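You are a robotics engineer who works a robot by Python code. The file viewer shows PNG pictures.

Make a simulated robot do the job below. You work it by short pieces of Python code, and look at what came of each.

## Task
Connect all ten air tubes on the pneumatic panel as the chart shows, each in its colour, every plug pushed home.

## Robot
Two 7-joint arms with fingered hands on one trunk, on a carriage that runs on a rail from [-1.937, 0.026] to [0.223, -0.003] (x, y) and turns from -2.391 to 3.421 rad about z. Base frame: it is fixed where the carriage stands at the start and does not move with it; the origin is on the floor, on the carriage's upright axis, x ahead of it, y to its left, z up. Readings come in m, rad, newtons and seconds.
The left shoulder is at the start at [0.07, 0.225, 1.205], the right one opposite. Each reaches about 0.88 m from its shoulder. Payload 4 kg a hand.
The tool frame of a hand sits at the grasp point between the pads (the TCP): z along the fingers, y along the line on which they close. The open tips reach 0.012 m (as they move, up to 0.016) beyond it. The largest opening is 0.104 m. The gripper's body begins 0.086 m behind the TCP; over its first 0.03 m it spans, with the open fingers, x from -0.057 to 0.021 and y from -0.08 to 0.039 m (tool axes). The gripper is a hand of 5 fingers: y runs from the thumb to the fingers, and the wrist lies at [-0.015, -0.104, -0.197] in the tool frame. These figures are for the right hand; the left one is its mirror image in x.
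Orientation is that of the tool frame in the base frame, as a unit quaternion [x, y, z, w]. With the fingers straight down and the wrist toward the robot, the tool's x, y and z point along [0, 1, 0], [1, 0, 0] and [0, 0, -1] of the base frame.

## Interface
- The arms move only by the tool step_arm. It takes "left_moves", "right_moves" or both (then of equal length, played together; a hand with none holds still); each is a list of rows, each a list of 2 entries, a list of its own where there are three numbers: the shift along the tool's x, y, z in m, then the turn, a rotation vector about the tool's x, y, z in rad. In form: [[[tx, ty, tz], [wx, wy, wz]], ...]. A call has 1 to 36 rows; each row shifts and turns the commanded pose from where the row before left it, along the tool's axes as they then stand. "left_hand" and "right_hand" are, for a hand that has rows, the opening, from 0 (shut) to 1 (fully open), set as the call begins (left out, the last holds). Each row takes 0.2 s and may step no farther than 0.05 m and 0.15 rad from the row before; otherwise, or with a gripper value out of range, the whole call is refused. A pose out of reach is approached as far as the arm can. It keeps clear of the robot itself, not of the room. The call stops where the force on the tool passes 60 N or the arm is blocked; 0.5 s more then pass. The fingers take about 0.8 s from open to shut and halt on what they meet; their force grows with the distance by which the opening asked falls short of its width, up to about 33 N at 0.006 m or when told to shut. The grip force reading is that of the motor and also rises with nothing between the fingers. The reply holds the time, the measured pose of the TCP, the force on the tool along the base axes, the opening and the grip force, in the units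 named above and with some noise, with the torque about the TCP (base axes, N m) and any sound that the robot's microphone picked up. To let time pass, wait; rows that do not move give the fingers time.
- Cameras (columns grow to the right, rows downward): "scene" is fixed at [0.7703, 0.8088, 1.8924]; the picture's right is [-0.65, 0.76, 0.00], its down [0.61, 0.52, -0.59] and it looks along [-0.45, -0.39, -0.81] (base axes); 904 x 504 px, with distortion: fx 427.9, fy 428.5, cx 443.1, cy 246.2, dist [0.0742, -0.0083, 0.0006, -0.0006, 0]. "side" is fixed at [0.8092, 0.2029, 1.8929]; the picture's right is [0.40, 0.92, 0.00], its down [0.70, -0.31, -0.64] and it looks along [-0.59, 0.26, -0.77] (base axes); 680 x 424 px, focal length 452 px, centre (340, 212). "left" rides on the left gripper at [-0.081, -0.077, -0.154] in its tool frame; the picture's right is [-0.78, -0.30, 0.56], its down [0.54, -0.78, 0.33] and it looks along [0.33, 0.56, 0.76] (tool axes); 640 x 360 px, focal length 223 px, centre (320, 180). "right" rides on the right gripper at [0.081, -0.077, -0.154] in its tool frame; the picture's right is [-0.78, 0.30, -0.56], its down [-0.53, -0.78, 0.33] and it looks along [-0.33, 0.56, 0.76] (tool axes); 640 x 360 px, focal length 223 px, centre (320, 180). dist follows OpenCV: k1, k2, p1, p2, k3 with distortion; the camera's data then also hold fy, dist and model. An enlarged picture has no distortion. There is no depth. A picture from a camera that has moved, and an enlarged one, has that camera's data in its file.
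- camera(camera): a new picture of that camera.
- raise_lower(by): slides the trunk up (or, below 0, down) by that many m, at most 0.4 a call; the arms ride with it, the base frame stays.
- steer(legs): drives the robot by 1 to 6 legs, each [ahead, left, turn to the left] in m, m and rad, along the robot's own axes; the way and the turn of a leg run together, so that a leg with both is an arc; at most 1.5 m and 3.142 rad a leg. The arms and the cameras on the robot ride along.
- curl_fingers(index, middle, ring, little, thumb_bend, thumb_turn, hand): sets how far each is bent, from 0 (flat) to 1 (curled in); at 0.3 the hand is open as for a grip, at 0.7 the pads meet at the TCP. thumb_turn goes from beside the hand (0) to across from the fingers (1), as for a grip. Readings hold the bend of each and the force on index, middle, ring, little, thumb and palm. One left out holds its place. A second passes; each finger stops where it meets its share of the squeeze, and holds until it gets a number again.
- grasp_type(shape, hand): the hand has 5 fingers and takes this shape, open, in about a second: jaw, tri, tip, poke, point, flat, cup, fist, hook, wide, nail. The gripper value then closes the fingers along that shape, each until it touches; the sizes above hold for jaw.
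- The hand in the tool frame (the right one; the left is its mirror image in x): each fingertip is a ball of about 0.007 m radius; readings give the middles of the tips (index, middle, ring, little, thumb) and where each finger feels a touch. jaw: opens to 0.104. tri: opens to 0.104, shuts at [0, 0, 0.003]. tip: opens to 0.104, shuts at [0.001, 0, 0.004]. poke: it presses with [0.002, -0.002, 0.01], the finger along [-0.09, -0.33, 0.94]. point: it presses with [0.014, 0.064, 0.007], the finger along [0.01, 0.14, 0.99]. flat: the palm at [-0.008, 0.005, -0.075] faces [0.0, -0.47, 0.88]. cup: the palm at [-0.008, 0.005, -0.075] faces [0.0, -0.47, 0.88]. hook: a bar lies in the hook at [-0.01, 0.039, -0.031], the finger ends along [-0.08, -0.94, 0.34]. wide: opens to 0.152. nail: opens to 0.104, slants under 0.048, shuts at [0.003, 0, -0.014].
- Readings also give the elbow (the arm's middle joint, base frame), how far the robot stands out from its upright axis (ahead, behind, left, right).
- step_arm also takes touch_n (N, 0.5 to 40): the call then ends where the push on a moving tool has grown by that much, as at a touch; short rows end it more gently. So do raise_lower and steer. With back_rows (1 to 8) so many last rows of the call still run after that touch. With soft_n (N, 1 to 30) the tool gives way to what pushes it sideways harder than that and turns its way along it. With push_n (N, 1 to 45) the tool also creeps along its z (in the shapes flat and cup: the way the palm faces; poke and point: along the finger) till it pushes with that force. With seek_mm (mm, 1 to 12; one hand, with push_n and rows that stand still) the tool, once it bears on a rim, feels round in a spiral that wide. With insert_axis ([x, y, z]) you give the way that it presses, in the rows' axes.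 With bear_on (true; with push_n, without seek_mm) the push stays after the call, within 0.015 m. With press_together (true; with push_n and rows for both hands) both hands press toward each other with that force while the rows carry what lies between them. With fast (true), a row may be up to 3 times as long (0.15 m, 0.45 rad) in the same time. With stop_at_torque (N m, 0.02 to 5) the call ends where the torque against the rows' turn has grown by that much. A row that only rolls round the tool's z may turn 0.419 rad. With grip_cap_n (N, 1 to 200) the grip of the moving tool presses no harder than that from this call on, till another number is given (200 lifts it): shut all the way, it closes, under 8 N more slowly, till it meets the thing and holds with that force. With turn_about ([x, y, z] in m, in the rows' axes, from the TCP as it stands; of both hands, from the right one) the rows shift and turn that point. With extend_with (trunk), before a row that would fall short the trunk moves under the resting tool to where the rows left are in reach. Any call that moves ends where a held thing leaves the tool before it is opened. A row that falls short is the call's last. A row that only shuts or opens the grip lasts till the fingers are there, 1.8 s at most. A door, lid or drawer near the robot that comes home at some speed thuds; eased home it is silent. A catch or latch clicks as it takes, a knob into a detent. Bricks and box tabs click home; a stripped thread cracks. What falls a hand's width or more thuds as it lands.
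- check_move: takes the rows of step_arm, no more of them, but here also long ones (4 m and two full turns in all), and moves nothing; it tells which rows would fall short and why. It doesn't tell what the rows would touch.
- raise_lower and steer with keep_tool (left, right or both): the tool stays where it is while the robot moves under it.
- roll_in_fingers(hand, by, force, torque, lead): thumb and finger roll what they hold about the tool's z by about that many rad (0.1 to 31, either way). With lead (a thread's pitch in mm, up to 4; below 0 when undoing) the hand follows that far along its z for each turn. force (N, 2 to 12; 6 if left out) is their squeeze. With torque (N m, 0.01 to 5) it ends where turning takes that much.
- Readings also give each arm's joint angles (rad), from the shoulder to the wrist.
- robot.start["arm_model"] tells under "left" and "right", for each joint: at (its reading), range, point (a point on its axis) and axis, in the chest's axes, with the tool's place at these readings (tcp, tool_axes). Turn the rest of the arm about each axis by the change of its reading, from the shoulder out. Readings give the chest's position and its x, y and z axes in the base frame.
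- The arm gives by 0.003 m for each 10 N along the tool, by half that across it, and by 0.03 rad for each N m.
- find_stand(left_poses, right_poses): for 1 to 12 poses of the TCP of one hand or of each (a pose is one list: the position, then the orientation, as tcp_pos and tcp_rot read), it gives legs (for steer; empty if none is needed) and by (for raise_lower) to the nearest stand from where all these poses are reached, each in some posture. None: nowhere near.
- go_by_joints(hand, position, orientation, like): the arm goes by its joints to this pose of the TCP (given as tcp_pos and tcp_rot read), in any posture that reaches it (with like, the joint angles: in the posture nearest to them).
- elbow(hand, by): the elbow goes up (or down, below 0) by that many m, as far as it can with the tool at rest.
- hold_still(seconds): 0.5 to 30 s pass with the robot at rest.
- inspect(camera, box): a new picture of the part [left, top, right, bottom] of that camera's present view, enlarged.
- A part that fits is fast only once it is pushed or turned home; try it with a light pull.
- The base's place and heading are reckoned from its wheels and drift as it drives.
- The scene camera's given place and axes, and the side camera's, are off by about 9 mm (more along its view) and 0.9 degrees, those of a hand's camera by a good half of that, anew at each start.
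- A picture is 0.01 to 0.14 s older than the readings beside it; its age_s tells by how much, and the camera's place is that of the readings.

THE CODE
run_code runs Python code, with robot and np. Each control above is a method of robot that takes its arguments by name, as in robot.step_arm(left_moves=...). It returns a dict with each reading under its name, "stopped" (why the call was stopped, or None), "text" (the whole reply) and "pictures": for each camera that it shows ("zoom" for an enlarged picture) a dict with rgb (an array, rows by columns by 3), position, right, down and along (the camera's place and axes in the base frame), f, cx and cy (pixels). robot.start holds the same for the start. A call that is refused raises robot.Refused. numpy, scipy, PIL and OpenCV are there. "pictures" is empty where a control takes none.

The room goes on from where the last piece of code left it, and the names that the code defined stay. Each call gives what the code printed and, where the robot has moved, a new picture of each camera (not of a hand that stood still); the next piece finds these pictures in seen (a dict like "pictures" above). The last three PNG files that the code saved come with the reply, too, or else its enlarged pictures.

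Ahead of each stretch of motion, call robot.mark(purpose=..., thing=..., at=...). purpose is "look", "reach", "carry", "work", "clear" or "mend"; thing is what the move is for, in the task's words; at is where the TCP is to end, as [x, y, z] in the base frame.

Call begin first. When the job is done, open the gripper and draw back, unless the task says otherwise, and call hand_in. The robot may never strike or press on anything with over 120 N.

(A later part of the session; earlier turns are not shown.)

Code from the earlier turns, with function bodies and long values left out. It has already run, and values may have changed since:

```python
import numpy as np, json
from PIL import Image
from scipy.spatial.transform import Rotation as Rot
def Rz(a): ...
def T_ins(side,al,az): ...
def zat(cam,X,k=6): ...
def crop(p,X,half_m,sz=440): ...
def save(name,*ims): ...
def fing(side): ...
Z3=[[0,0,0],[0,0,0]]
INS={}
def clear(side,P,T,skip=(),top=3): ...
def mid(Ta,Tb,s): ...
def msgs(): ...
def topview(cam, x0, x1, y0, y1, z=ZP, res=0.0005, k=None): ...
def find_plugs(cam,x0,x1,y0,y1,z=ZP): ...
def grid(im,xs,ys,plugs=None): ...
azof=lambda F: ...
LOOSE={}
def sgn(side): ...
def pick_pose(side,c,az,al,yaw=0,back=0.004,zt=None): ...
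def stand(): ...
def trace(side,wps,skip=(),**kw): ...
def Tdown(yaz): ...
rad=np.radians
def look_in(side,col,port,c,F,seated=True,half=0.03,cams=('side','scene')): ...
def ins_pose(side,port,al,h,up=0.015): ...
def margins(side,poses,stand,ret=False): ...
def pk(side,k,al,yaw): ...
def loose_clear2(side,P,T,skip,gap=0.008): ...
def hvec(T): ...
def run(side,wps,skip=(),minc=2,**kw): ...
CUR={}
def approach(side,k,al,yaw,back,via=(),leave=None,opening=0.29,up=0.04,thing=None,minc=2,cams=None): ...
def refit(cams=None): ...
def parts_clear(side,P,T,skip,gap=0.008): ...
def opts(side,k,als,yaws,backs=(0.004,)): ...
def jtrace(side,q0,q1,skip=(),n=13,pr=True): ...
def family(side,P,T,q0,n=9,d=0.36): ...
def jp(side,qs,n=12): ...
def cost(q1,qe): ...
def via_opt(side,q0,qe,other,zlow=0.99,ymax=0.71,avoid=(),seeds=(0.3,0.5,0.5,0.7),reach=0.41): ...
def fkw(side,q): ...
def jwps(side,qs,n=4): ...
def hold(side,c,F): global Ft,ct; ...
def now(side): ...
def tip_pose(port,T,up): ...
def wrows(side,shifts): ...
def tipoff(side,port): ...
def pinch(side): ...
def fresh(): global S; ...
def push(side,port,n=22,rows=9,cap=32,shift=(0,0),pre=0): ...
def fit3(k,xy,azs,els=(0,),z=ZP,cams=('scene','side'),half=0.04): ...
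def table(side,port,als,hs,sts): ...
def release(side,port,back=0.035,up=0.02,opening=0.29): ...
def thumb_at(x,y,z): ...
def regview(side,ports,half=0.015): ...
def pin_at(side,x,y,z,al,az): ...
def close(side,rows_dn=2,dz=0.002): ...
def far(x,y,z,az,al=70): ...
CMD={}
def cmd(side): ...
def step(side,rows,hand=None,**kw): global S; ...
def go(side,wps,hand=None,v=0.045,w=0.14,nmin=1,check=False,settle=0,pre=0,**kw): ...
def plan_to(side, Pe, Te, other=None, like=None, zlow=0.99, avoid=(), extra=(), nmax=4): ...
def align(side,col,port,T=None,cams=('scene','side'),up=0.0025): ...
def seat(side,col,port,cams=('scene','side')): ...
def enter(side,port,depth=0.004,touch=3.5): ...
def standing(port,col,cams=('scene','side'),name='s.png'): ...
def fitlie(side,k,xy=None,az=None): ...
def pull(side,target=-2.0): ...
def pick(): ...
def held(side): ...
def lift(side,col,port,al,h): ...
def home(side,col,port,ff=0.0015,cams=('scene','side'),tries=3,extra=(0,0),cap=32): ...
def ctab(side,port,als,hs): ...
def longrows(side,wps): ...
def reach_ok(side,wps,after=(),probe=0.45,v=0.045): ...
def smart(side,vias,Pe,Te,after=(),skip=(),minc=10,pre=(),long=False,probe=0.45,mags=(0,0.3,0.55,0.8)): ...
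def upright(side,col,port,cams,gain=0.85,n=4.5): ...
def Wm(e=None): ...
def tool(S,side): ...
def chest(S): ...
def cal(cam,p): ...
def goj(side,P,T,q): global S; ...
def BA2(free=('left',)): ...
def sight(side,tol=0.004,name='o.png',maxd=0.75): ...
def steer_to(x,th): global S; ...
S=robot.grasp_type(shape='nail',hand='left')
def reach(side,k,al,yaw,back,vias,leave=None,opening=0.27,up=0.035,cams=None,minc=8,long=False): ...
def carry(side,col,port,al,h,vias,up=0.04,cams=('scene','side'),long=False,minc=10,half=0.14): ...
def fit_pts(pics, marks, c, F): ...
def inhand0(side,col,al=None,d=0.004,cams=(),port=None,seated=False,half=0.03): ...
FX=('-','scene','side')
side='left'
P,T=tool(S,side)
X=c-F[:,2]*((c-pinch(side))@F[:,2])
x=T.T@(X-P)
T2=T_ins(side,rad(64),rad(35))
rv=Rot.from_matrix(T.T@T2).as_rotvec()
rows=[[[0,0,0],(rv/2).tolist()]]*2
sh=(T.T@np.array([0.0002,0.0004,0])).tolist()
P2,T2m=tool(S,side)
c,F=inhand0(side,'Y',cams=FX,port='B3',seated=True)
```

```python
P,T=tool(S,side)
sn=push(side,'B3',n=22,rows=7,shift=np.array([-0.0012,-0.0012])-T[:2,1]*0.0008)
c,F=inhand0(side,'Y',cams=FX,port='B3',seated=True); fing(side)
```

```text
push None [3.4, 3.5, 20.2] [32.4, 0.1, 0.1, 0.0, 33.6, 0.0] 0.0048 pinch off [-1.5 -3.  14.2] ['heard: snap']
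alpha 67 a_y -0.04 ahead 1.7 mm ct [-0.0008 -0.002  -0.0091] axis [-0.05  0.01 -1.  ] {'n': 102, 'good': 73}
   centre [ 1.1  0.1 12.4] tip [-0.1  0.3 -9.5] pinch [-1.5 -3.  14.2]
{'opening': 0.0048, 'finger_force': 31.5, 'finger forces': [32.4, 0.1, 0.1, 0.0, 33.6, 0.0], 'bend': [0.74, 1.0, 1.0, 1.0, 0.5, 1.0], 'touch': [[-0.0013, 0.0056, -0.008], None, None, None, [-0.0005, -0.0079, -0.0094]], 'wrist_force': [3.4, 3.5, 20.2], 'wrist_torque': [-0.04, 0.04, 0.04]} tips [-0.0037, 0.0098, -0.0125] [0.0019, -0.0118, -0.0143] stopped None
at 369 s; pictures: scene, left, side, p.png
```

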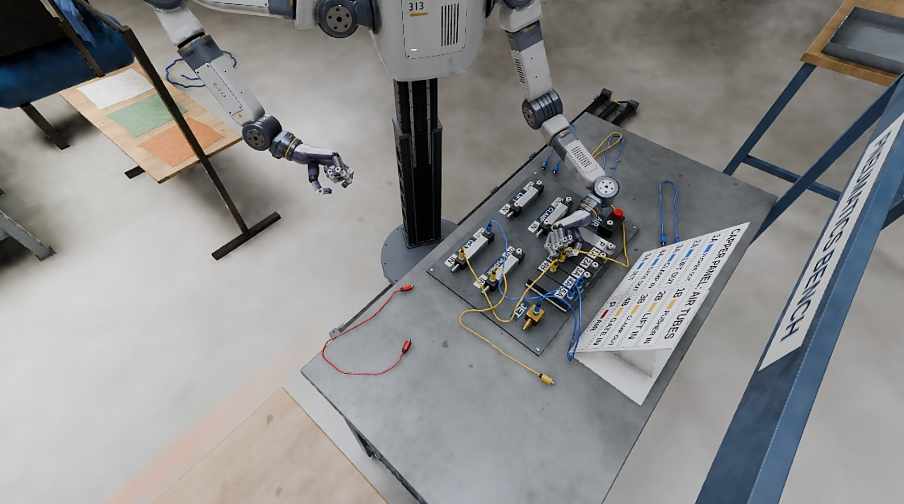

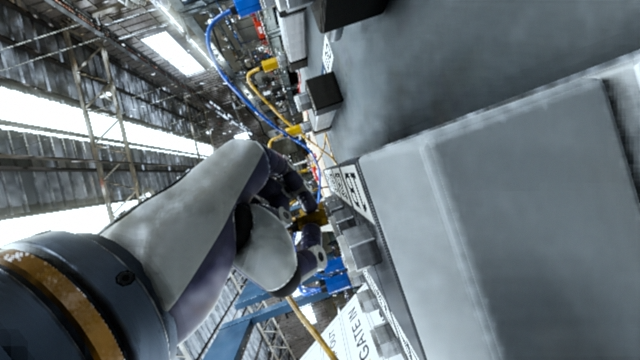

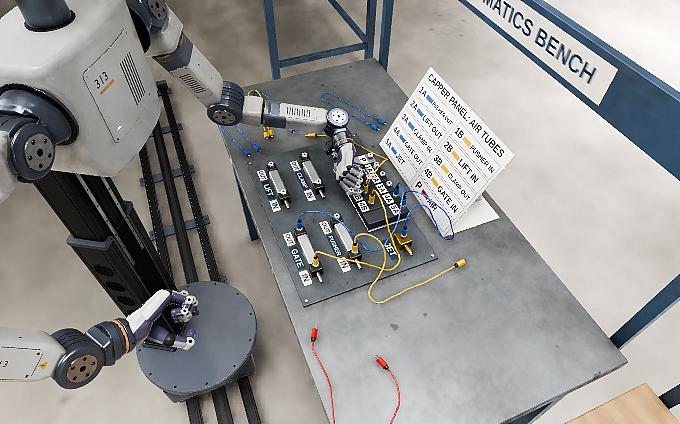

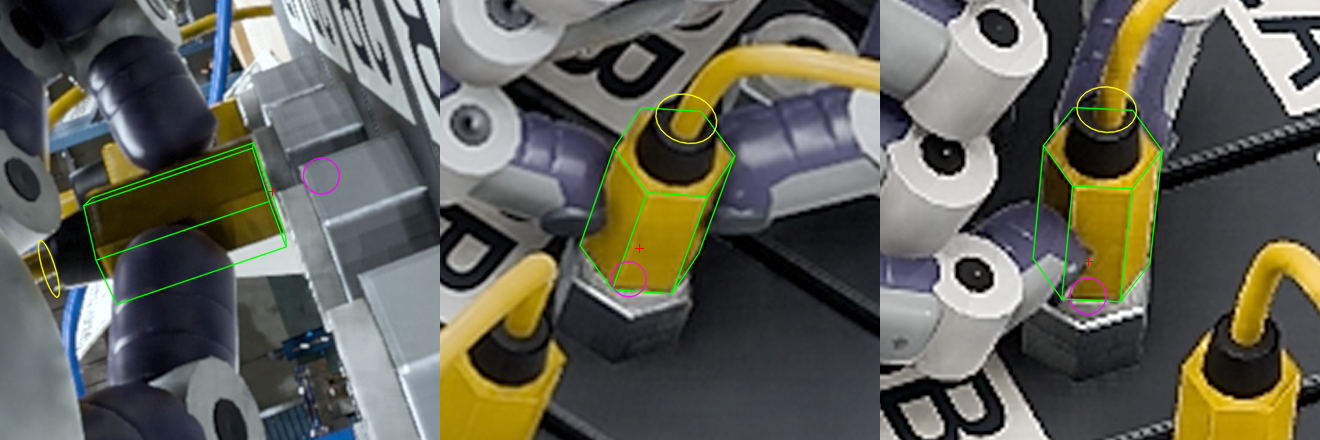

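```python
pull('left'); c,F=inhand0('left','Y',cams=FX,port='B3',seated=True); INS['B3']='Y'; LOOSE.pop('Y4b',None)
pl,im,xs,ys=find_plugs('side',-0.55,-0.15,0.32,0.72); print(pl)
im2,_,_=topview('scene',-0.55,-0.15,0.32,0.72)
save('t.png',grid(im,xs,ys,LOOSE),grid(im2,xs,ys))
```

```text
pull [ 3.4  3.5 20.2] [3.6 2.5 4.1] [1.8, 1.8, -0.6] k 1913 pinch rose 0.8
alpha 66 a_y -0.01 ahead 2.1 mm ct [-0.0017 -0.0019 -0.0089] axis [-0.04 -0.02 -1.  ] {'n': 104, 'good': 79}
   centre [ 1.2  0.5 12.7] tip [ 0.3  0.1 -9.2] pinch [-2.2 -2.  15.1]
[('B', array([-0.3779,  0.5333,  0.865 ]), 702), ('B', array([-0.3399,  0.3973,  0.865 ]), 1874), ('B', array([-0.1719,  0.3765,  0.865 ]), 1198), ('B', array([-0.3293,  0.3589,  0.865 ]), 1908), ('Y', array([-0.3253,  0.5884,  0.865 ]), 2279), ('Y', array([-0.3916,  0.454 ,  0.865 ]), 3916)]
at 371 s; pictures: scene, side, p.png, t.png
```

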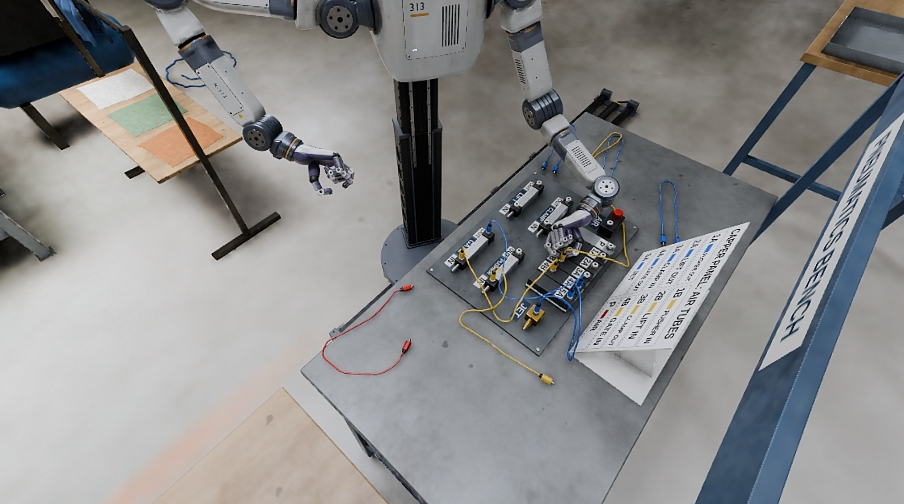

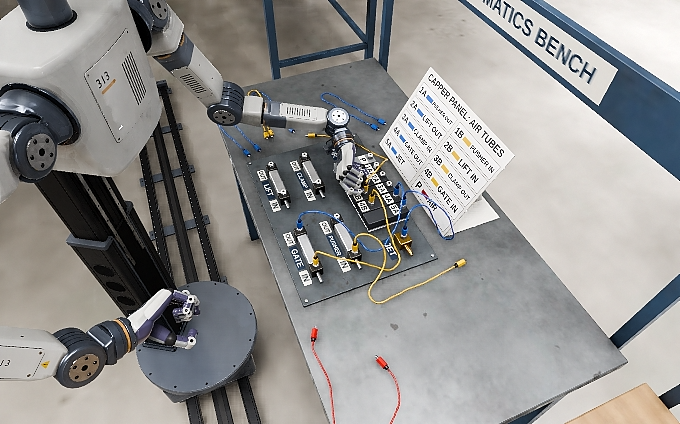

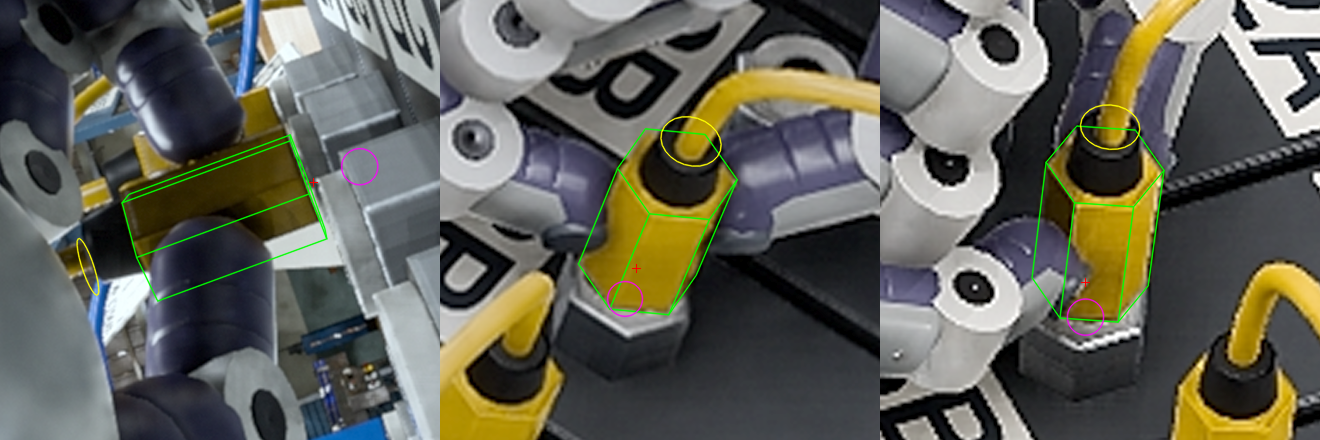

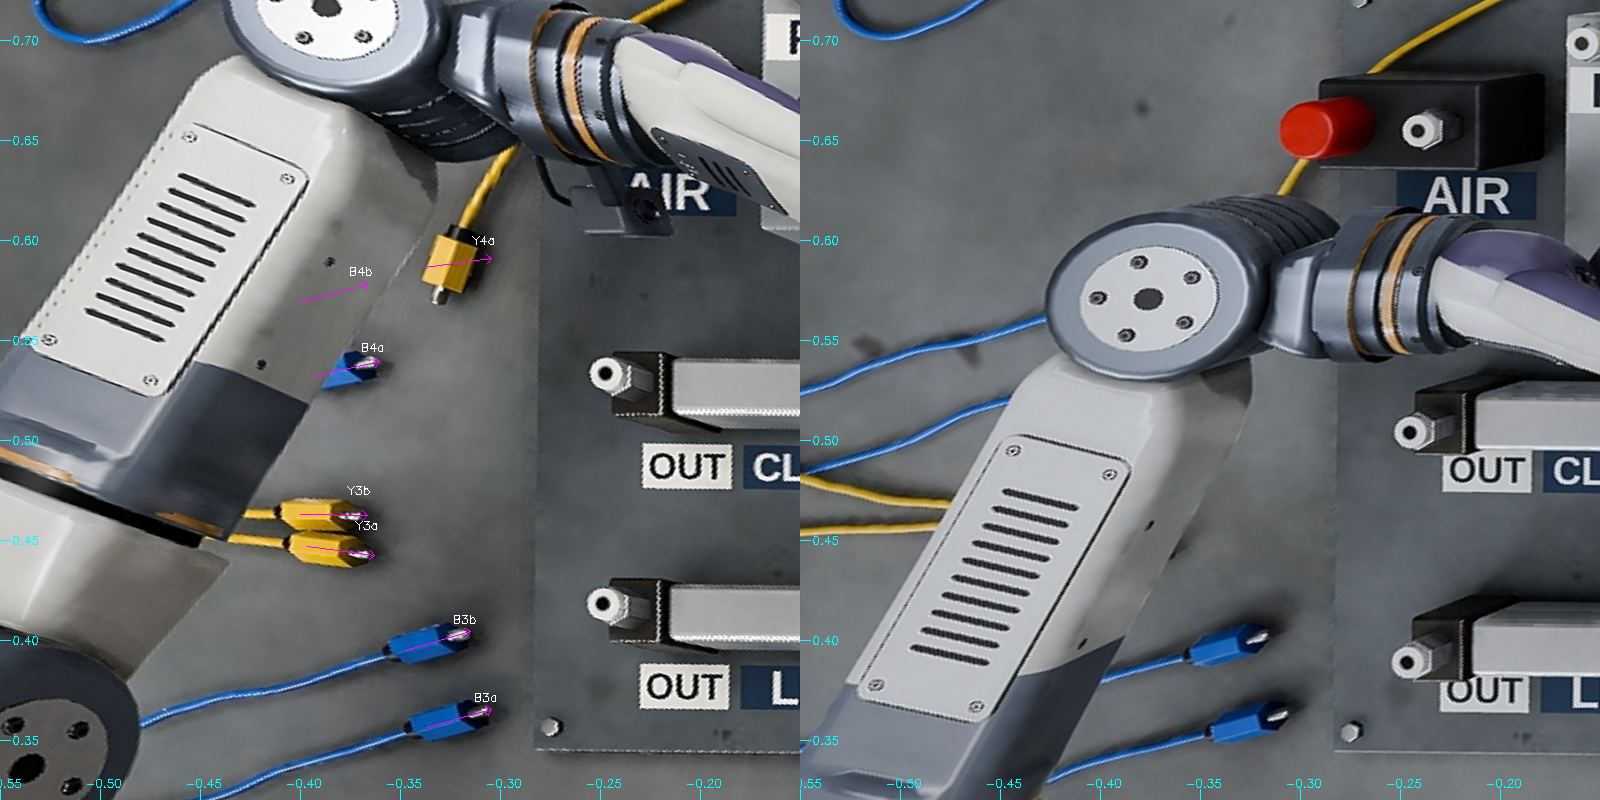

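```python
ims=fit3('Y4a',(-0.3253,0.5884),[245,255],cams=('side',)); save('p.png',*ims)
opts('left','Y4a',(55,65,75,84,-35),(-30,-15,0,15,30))
st=stand(); print(st)
```

```text
Y4a [-0.3249  0.588   0.8654] az 245 el -4 {'n': 73, 'good': 67}
55 0.004 [(-30, {}), (-15, {}), (0, {}), (15, {}), (30, {})]
65 0.004 [(-30, {}), (-15, {}), (0, {}), (15, {}), (30, {'thumb/B4b': 3})]
75 0.004 [(-30, {}), (-15, {}), (0, {}), (15, {}), (30, {'thumb/B4b': 3})]
84 0.004 [(-30, {}), (-15, {}), (0, {}), (15, {}), (30, {'thumb/B4b': 2})]
-35 0.004 [(-30, {}), (-15, {}), (0, {}), (15, {}), (30, {'idx/B4b': 1})]
(-0.0976, 1.006, 1.4171)
at 371 s; pictures: p.png
```

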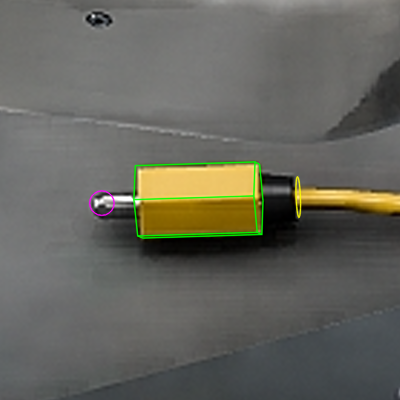

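```python
for al in (65,75,84):
    ps=[pk('left','Y4a',al,y) for y in (-20,-10,0,10,20)]
    print(al,[clear('left',*p,top=2) for p in ps]); print('   ',np.round(margins('left',ps,st),2),np.round(margins('left',ps,(st[0],st[1],1.3)),2))
table('left','CO',(65,72,80),(0,20,40,60,70,80,100),[st,(st[0],st[1],1.3)])
```

```text
65 [[(-8, 'ring', 'plate'), (-5, 'lit', 'plate')], [(-8, 'ring', 'plate'), (-5, 'lit', 'plate')], [(-8, 'ring', 'plate'), (-5, 'lit', 'plate')], [(-6, 'ring', 'plate'), (-4, 'idx', 'plate')], [(-5, 'idx', 'plate'), (-1, 'mid', 'plate')]]
    [-1. -1. -1. -1. -1.] [0.45 0.49 0.54 0.62 0.68]
75 [[(-3, 'ring', 'plate'), (1, 'thumb', 'table')], [(-3, 'ring', 'plate'), (0, 'idx', 'plate')], [(-3, 'ring', 'plate'), (-2, 'idx', 'plate')], [(-4, 'idx', 'plate'), (-2, 'ring', 'plate')], [(-5, 'idx', 'plate'), (1, 'ring', 'plate')]]
    [0.26 0.32 0.41 0.52 0.63] [0.58 0.62 0.67 0.77 0.89]
84 [[(1, 'thumb', 'table'), (2, 'idx', 'table')], [(1, 'idx', 'plate'), (1, 'thumb', 'table')], [(-2, 'idx', 'plate'), (1, 'thumb', 'table')], [(-4, 'idx', 'plate'), (1, 'thumb', 'table')], [(-5, 'idx', 'plate'), (1, 'thumb', 'table')]]
    [0.57 0.63 0.7  0.78 0.86] [0.64 0.72 0.83 0.95 1.07]
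left CO 65 0:17t 20:17t 40:17t 60:17t 70:17t 80:17t 100:17t
      [-0.1   1.01  1.42] [0.6 0.9 1.1 0.9 0.8 0.7 0.7]
      [-0.1   1.01  1.3 ] [0.6 0.9 0.7 0.5 0.4 0.4 0.3]
left CO 72 0:16c 20:16c 40:16c 60:16c 70:16c 80:14c 100:5c
      [-0.1   1.01  1.42] [0.5 0.8 1.1 1.  0.9 0.8 0.7]
      [-0.1   1.01  1.3 ] [0.6 0.9 0.8 0.6 0.5 0.4 0.3]
left CO 80 0:-6c 20:-6c 40:-6c 60:-6c 70:-6c 80:-6c 100:-19c
      [-0.1   1.01  1.42] [0.3 0.6 1.  1.  1.  0.9 0.8]
      [-0.1   1.01  1.3 ] [0.5 0.8 0.8 0.6 0.5 0.5 0.4]
at 371 s; pictures: none, as the robot has not moved
```

```python
for al,y in ((78,-18),(80,-18),(82,-18),(82,-25)): print(al,y,clear('left',*pk('left','Y4a',al,y),top=4))
ok=reach('left','Y4a',81,-18,0.004,[((-0.08,0.565,1.02),0.25),((-0.27,0.57,1.01),0.85)],leave=('B3',0.03,0.02),opening=0.26,cams=('left','side'))
```

```text
78 -18 [(-1, 'ring', 'plate'), (1, 'thumb', 'table'), (2, 'idx', 'table'), (2, 'idx', 'plate')]
80 -18 [(0, 'ring', 'plate'), (1, 'thumb', 'table'), (2, 'idx', 'table'), (2, 'idx', 'plate')]
82 -18 [(1, 'thumb', 'table'), (1, 'ring', 'plate'), (2, 'idx', 'table'), (2, 'idx', 'plate')]
82 -25 [(1, 'thumb', 'table'), (1, 'ring', 'plate'), (2, 'idx', 'table'), (4, 'mid', 'plate')]
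path: turn 1.29 bulge 0.00 at 0, clearance 20
go 16 rows; stopped None err mm [-0.7 -1.4 -3. ] deg [-0.3 -0.1 -0. ] F [-0.1, -0.1, -0.3] open 0.0275 q [ 0.38  0.8  -0.28  0.78  1.37 -1.72 -2.16] []
left [ 0.0009 -0.0012 -0.0035 -0.0031  0.0011 -0.0024] sd [0.0006 0.0007 0.0008 0.0012 0.0013 0.0014] W {2: array([-0.0016, -0.0001,  0.0002, -0.0016])} sd [0.0013 0.0008 0.0009 0.002 ] rms 0.19
Y4a [-0.322   0.5869  0.8671] moved [ 2.9 -1.1  1.7] az 249 el 1 {'n': 114, 'good': 64}
at 376 s; pictures: scene, left, side, p.png
```

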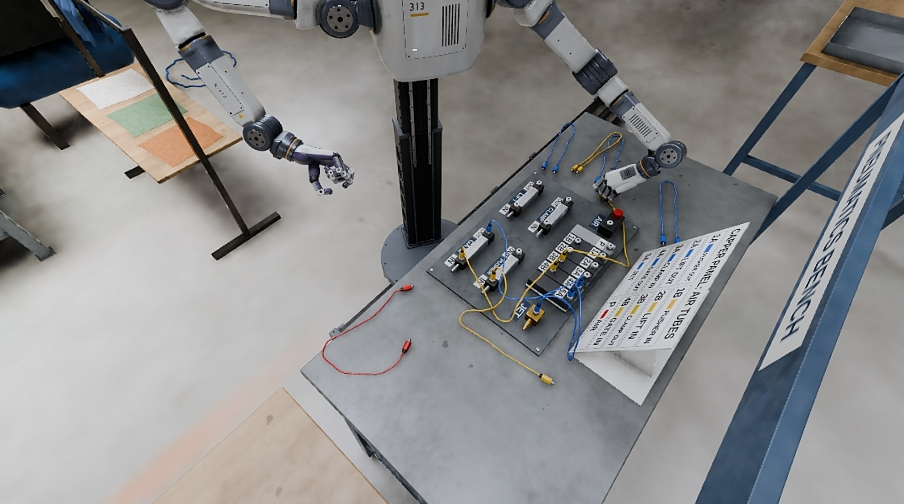

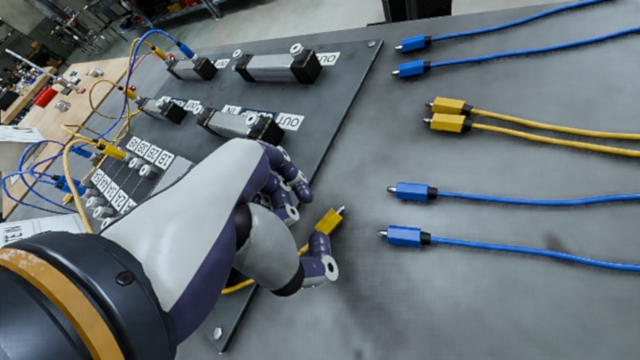

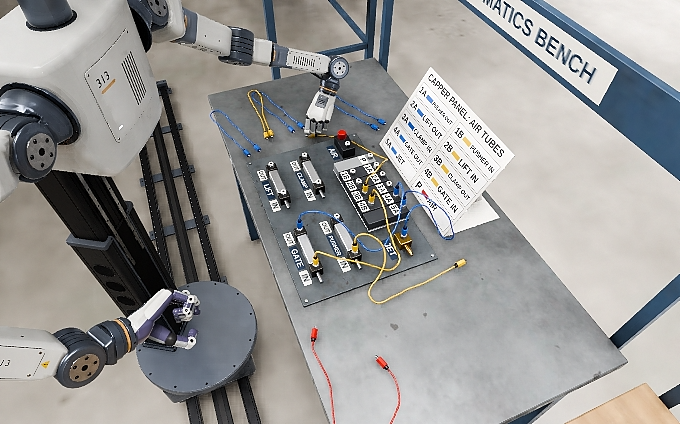

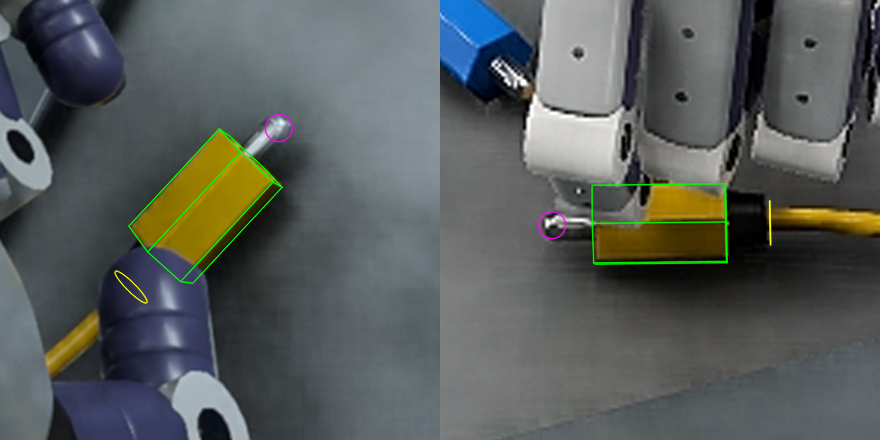

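```python
ims=[]
for k in ('Y3a','Y3b','B4a','B4b','B3a','B3b'):
    c,F=LOOSE[k]; ims+=fit3(k,c,[azof(F)],cams=('left','side'))
Image.fromarray(np.vstack([np.hstack(ims[i:i+4]) for i in (0,4,8)])).save('t.png')
CUR['yaw']=-20; CUR['al']=82
print(clear('left',*pk('left','Y4a',82,-20),top=4))
print(pick())
```

```text
Y3a [-0.3841  0.4451  0.8662] az 353 el 0 {'n': 112, 'good': 74}
Y3b [-0.388   0.4625  0.8665] az 359 el -5 {'n': 119, 'good': 73}
B4a [-0.381   0.5343  0.8661] az 13 el -1 {'n': 147, 'good': 111}
B4b [-0.3872  0.5723  0.8664] az 16 el 0 {'n': 149, 'good': 116}
B3a [-0.3245  0.3592  0.8665] az 14 el -1 {'n': 140, 'good': 87}
B3b [-0.3348  0.3977  0.8666] az 14 el -1 {'n': 150, 'good': 93}
[(1, 'idx', 'plate'), (1, 'thumb', 'table'), (1, 'ring', 'plate'), (2, 'idx', 'table')]
go 4 rows; stopped None err mm [0.8 1.9 3. ] deg [ 0.1  0.1 -0.1] F [0.3, 0.2, -0.9] open 0.0275 q [ 0.4   0.76 -0.29  0.68  1.35 -1.65 -2.21] []
P [-0.3192  0.5908  0.854 ] tips [-0.3032  0.5768  0.8677 -0.334   0.6047  0.869 ] touch [[-0.3049, 0.5768, 0.8605], None, None, None, [-0.336, 0.6089, 0.8603]]
[-0.1, -0.4, 2.1]
{'opening': 0.0099, 'finger_force': 5.1, 'finger forces': [7.6, 0.0, 0.1, 0.0, 6.2, 0.0], 'bend': [0.74, 0.99, 1.0, 1.0, 0.5, 1.0], 'touch': [[-0.0039, 0.0085, -0.0118], None, None, None, [-0.0015, -0.0084, -0.0148]], 'wrist_force': [-0.6, 0.3, 2.9], 'wrist_torque': [-0.02, -0.04, -0.01]} tips [-0.0034, 0.0121, -0.0143] [-0.0025, -0.0134, -0.0156] stopped None
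P [-0.3199  0.5904  0.8534] tips [-0.3117  0.5814  0.868  -0.3302  0.599   0.8692] touch [[-0.315, 0.5831, 0.8656], None, None, None, [-0.3259, 0.5963, 0.8682]]
True
at 381 s; pictures: scene, left, side, t.png
```

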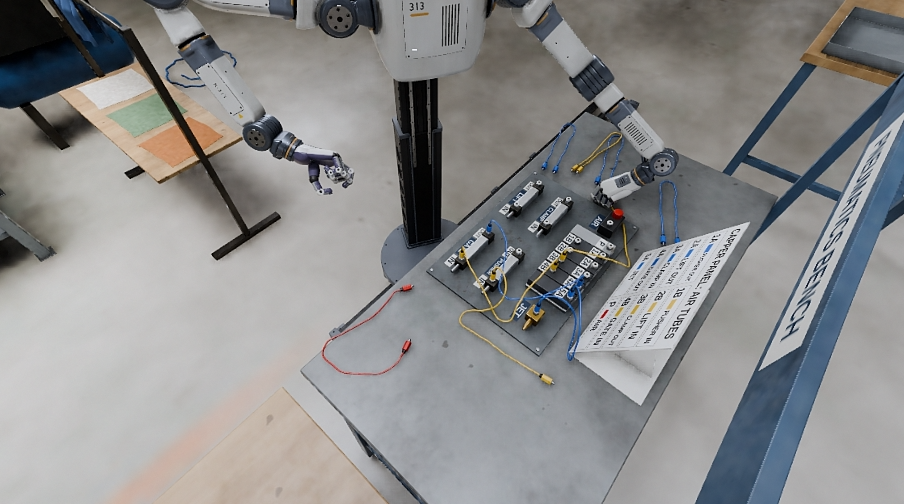

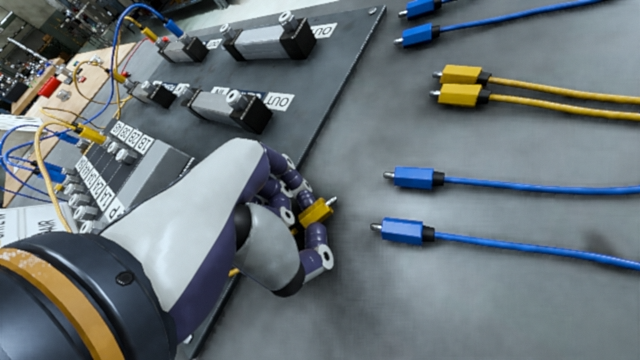

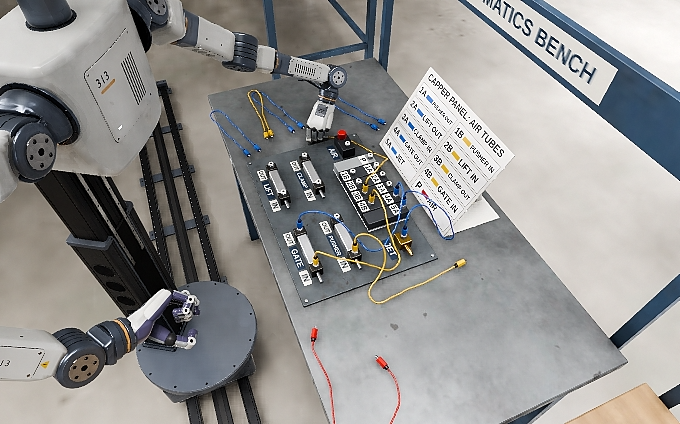

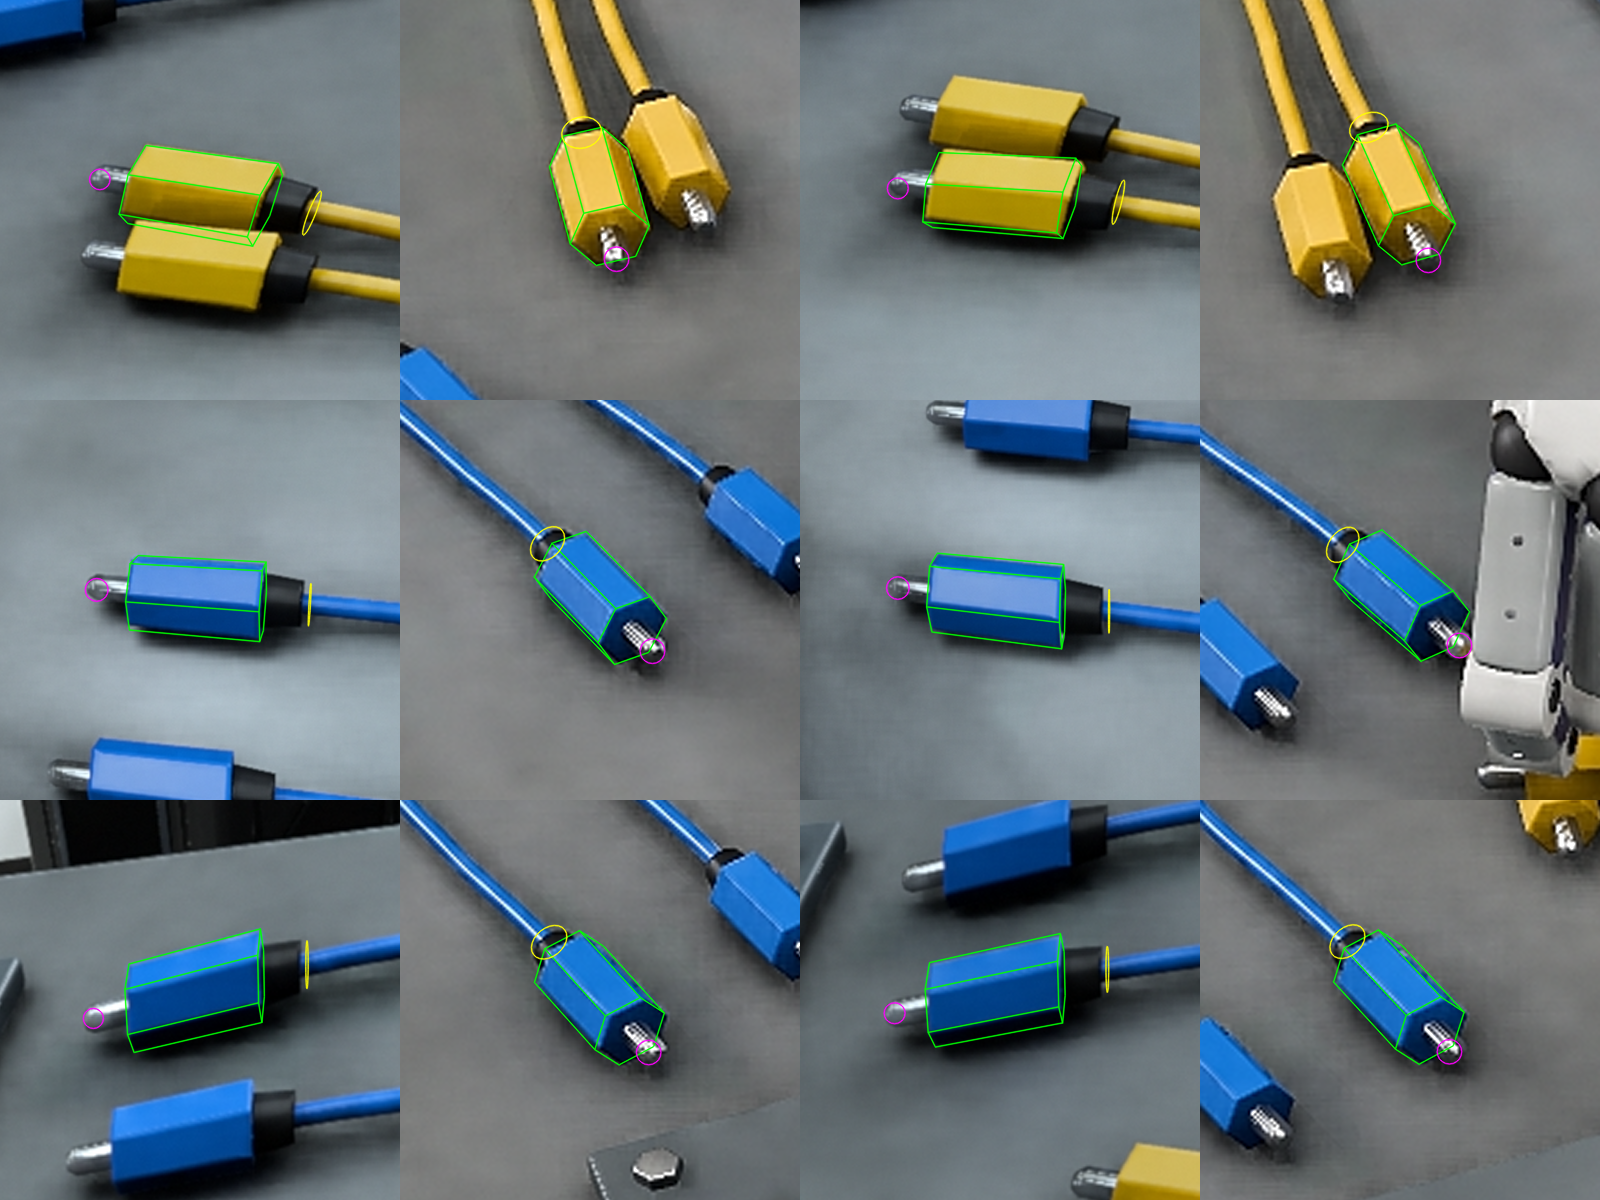

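```python
side='left'
print(lift(side,'Y','CO',72,45)); c,F=inhand0(side,'Y',al=82)
Pe,Te=ins_pose(side,'CO',72,45,0.04); P,T=cmd(side)
w=[(np.array([-0.315,0.575,1.0]),mid(T,Te,0.15)),(np.array([-0.30,0.53,1.12]),mid(T,Te,0.45))]
print(reach_ok(side,w,probe=0))
if held(side): run(side,w,hand=0,grip_cap_n=24,v=0.04)
fing(side)
X=np.array([-0.15,0.62,0.95]); save('t.png',*[crop(zat(k,X,2.2),X,0.25,700) for k in('scene','side')])
```

```text
{'opening': 0.0068, 'finger_force': 12.4, 'finger forces': [8.4, 0.0, 0.0, 0.0, 8.4, 0.0], 'bend': [0.76, 1.0, 1.0, 1.0, 0.5, 1.0], 'touch': [[-0.0044, 0.003, -0.0151], None, None, None, [-0.0015, -0.0097, -0.0159]], 'wrist_force': [-0.1, 0.1, -1.1], 'wrist_torque': [0.0, 0.04, -0.03]} tips [-0.0045, 0.0078, -0.0148] [-0.002, -0.0122, -0.0159] stopped None
True
alpha 90 a_y -0.03 ahead 4.2 mm ct [-0.0075 -0.0026 -0.0142] axis [-0.67 -0.73  0.14] {'n': 54, 'good': 41}
(True, 'every row is in reach')
35:idx/plate 60:lit/BUTTON 93:lit/BUTTON 129:ring/BUTTON 157:idx/CO 185:idx/CO 213:idx/CO 225:idx/CO
go 8 rows; stopped None err mm [-0.2 -0.2 -0. ] deg [-0.2  0.2 -0.1] F [-0.2, 0.2, -0.4] open 0.0032 q [-0.52  0.86  0.76  1.88  1.79 -1.65 -1.97] []
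{'opening': 0.0032, 'finger_force': 23.9, 'finger forces': [21.6, 0.0, 0.0, 0.1, 21.8, 0.0], 'bend': [0.75, 1.0, 1.0, 1.0, 0.5, 1.0], 'touch': [[-0.0038, 0.0039, -0.014], None, None, None, [-0.0024, -0.0101, -0.0151]], 'wrist_force': [-0.2, 0.2, -0.4], 'wrist_torque': [-0.04, 0.03, 0.01]} tips [-0.0041, 0.0069, -0.0137] [-0.0023, -0.0108, -0.0168] stopped None
at 385 s; pictures: scene, left, side, p.png, t.png
```

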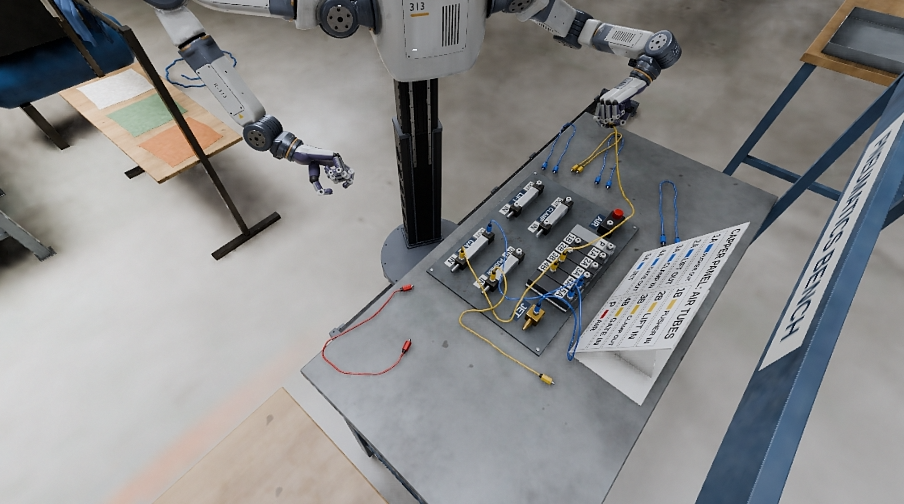

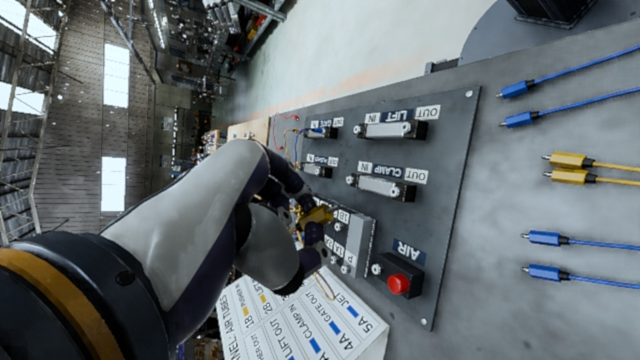

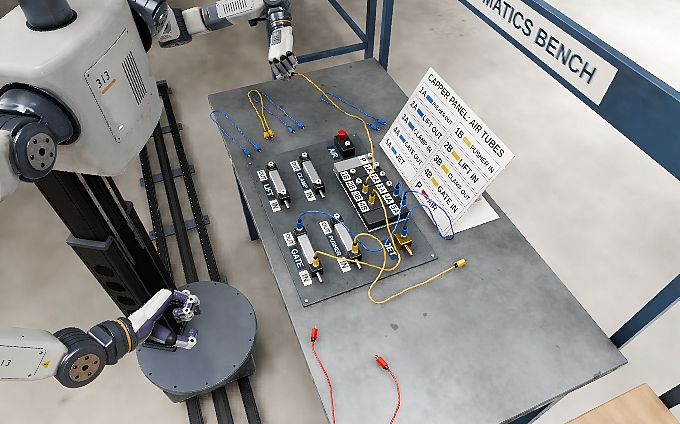

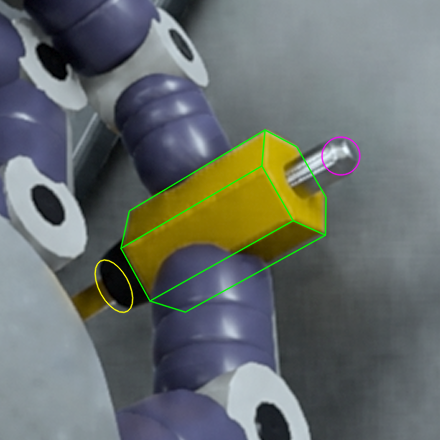

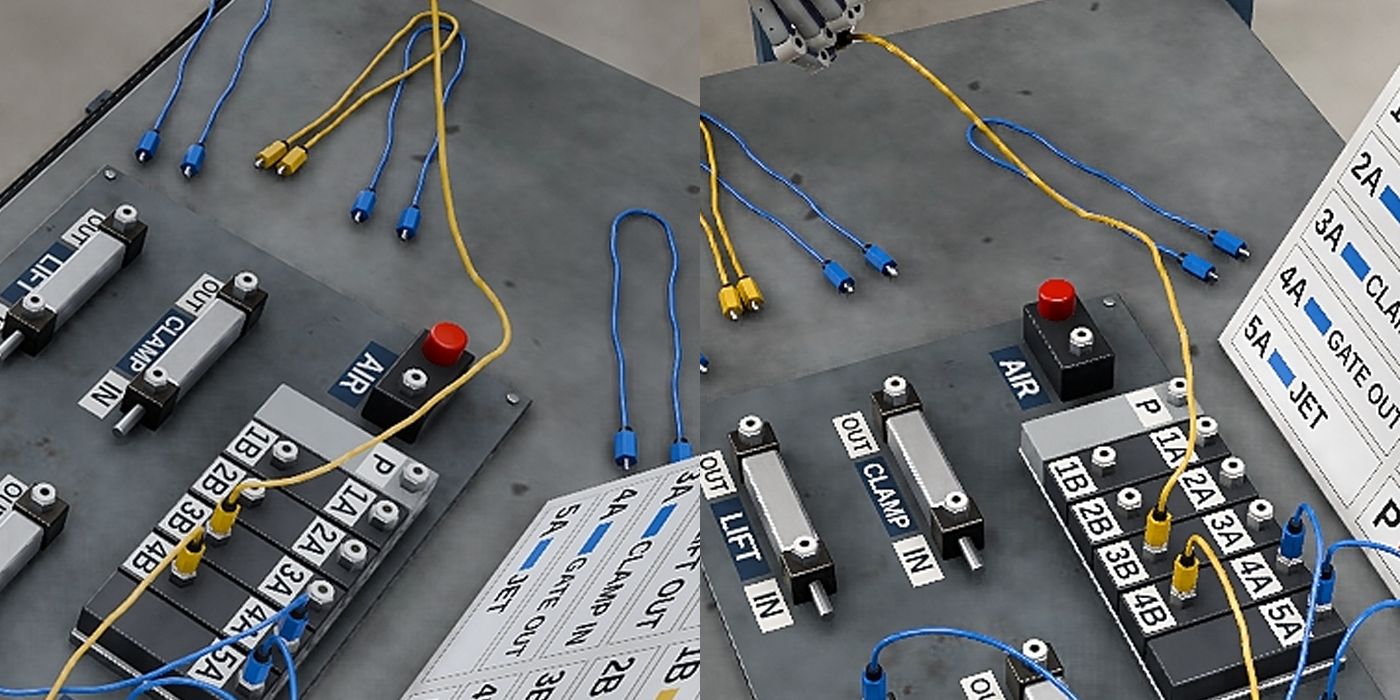

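```python
def held(side):
    t=S[side+'_touch']; f=S[side+'_finger forces']
    return t[0] is not None and t[4] is not None and t[0][1]-t[4][1]>0.008 and min(f[0],f[4])>1.5 and 0.001<S[side+'_opening']<0.017
print(held(side)); c,F=inhand0(side,'Y')
ctab(side,'CO',(72,75,78),(30,45,60))
Pe,Te=ins_pose(side,'CO',74,45,0.04)
w=smart(side,[((-0.21,0.38,1.12),0.45),((-0.10,0.38,1.07),0.85),((-0.14,0.45,1.0),1.0)],Pe,Te,after=[ins_pose(side,'CO',74,45,0.012)],skip=('CO',))
```

```text
True
alpha 90 a_y -0.18 ahead 3.6 mm ct [-0.0067 -0.0026 -0.0147] axis [-0.72 -0.52 -0.46] {'n': 49, 'good': 23}
left CO 72 30:17 45:17 60:17
left CO 75 30:9 45:9 60:9
left CO 78 30:0c/tab 45:0c/tab 60:0c/tab
left hand would fall short: row 13, 14, 15, 16, 17, 18 (row 13: joint 7 at its end (1 is at the shoulder); short by 0.036 m and 0.017 rad; another pos
NO PATH
at 385 s; pictures: scene, side, p.png
```

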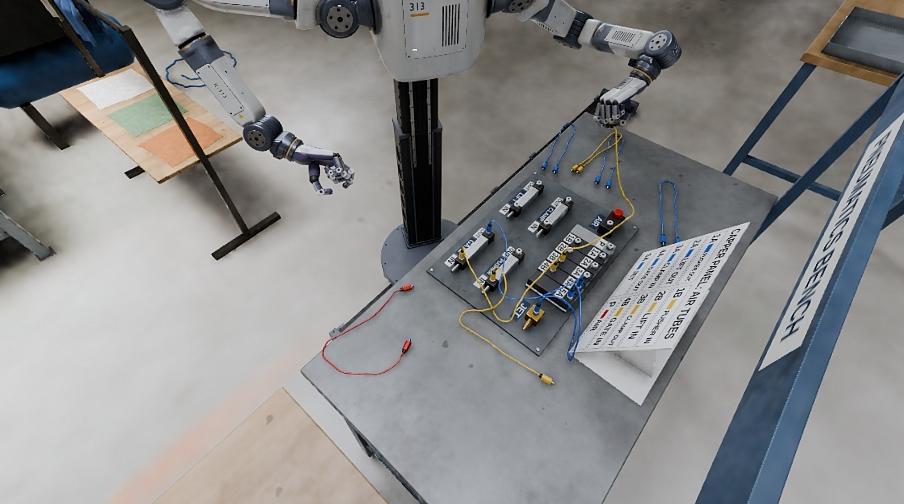

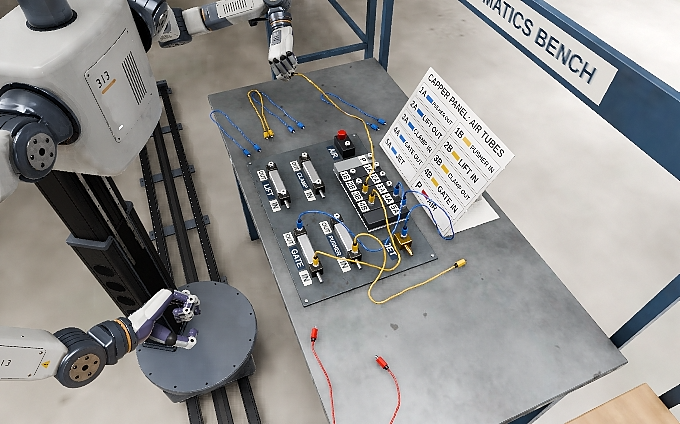

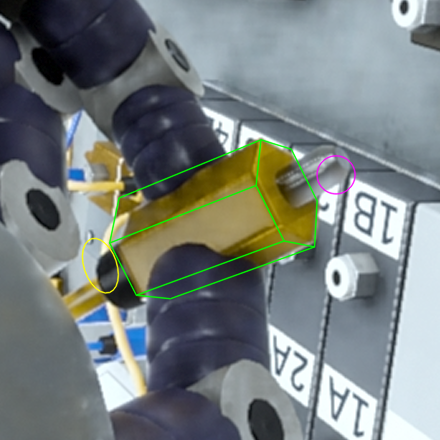

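```python
for h in (45,60,70):
    Pe,Te=ins_pose(side,'CO',75,h,0.04); P,T=cmd(side)
    for vs in ([((-0.22,0.39,1.11),0.25),((-0.11,0.39,1.06),0.5),((-0.15,0.46,1.01),0.85)],[((-0.22,0.39,1.11),0.45),((-0.11,0.39,1.06),0.85),((-0.15,0.46,1.01),1)]):
        w=[(np.array(p),mid(T,Te,s)) for p,s in vs]+[(Pe,Te)]
        print(h,reach_ok(side,w,[ins_pose(side,'CO',75,h,0.012)],probe=0.2))
```

```text
45 (False, 'left hand would fall short: row 13, 14, 15, 16, 17 (row 13: joint 7 at its end (1 is at the shoulder); short by 0.025 m and 0.035 rad; another posture of the arm reaches the last pose; with extend_with the robot looks for a place from which the rows are in reach)')
45 (False, 'left hand would fall short: row 12, 13, 14, 15, 16, 17 (row 12: joint 7 at its end (1 is at the shoulder); short by 0.027 m and 0.0 rad; another posture of the arm reaches the last pose; with extend_with the robot looks for a place from which the rows are in reach)')
60 (False, 'left hand would fall short: row 13, 14, 15, 16, 17 (row 13: joint 7 at its end (1 is at the shoulder); short by 0.014 m and 0.017 rad; another posture of the arm reaches the last pose; with extend_with the robot looks for a place from which the rows are in reach)')
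60 (False, 'left hand would fall short: row 12, 13, 14, 15, 16, 17 (row 12: joint 7 at its end (1 is at the shoulder); short by 0.017 m and 0.0 rad; another posture of the arm reaches the last pose; with extend_with the robot looks for a place from which the rows are in reach)')
70 (False, 'left hand would fall short: row 14, 15, 16, 17 (row 14: joint 7 at its end (1 is at the shoulder); short by 0.016 m and 0.035 rad; another posture of the arm reaches the last pose; with extend_with the robot looks for a place from which the rows are in reach)')
70 (False, 'left hand would fall short: row 12, 13, 14, 15, 16, 17 (row 12: joint 7 at its end (1 is at the shoulder); short by 0.012 m and 0.0 rad; another posture of the arm reaches the last pose; with extend_with the robot looks for a place from which the rows are in reach)')
at 385 s; pictures: scene, side
```

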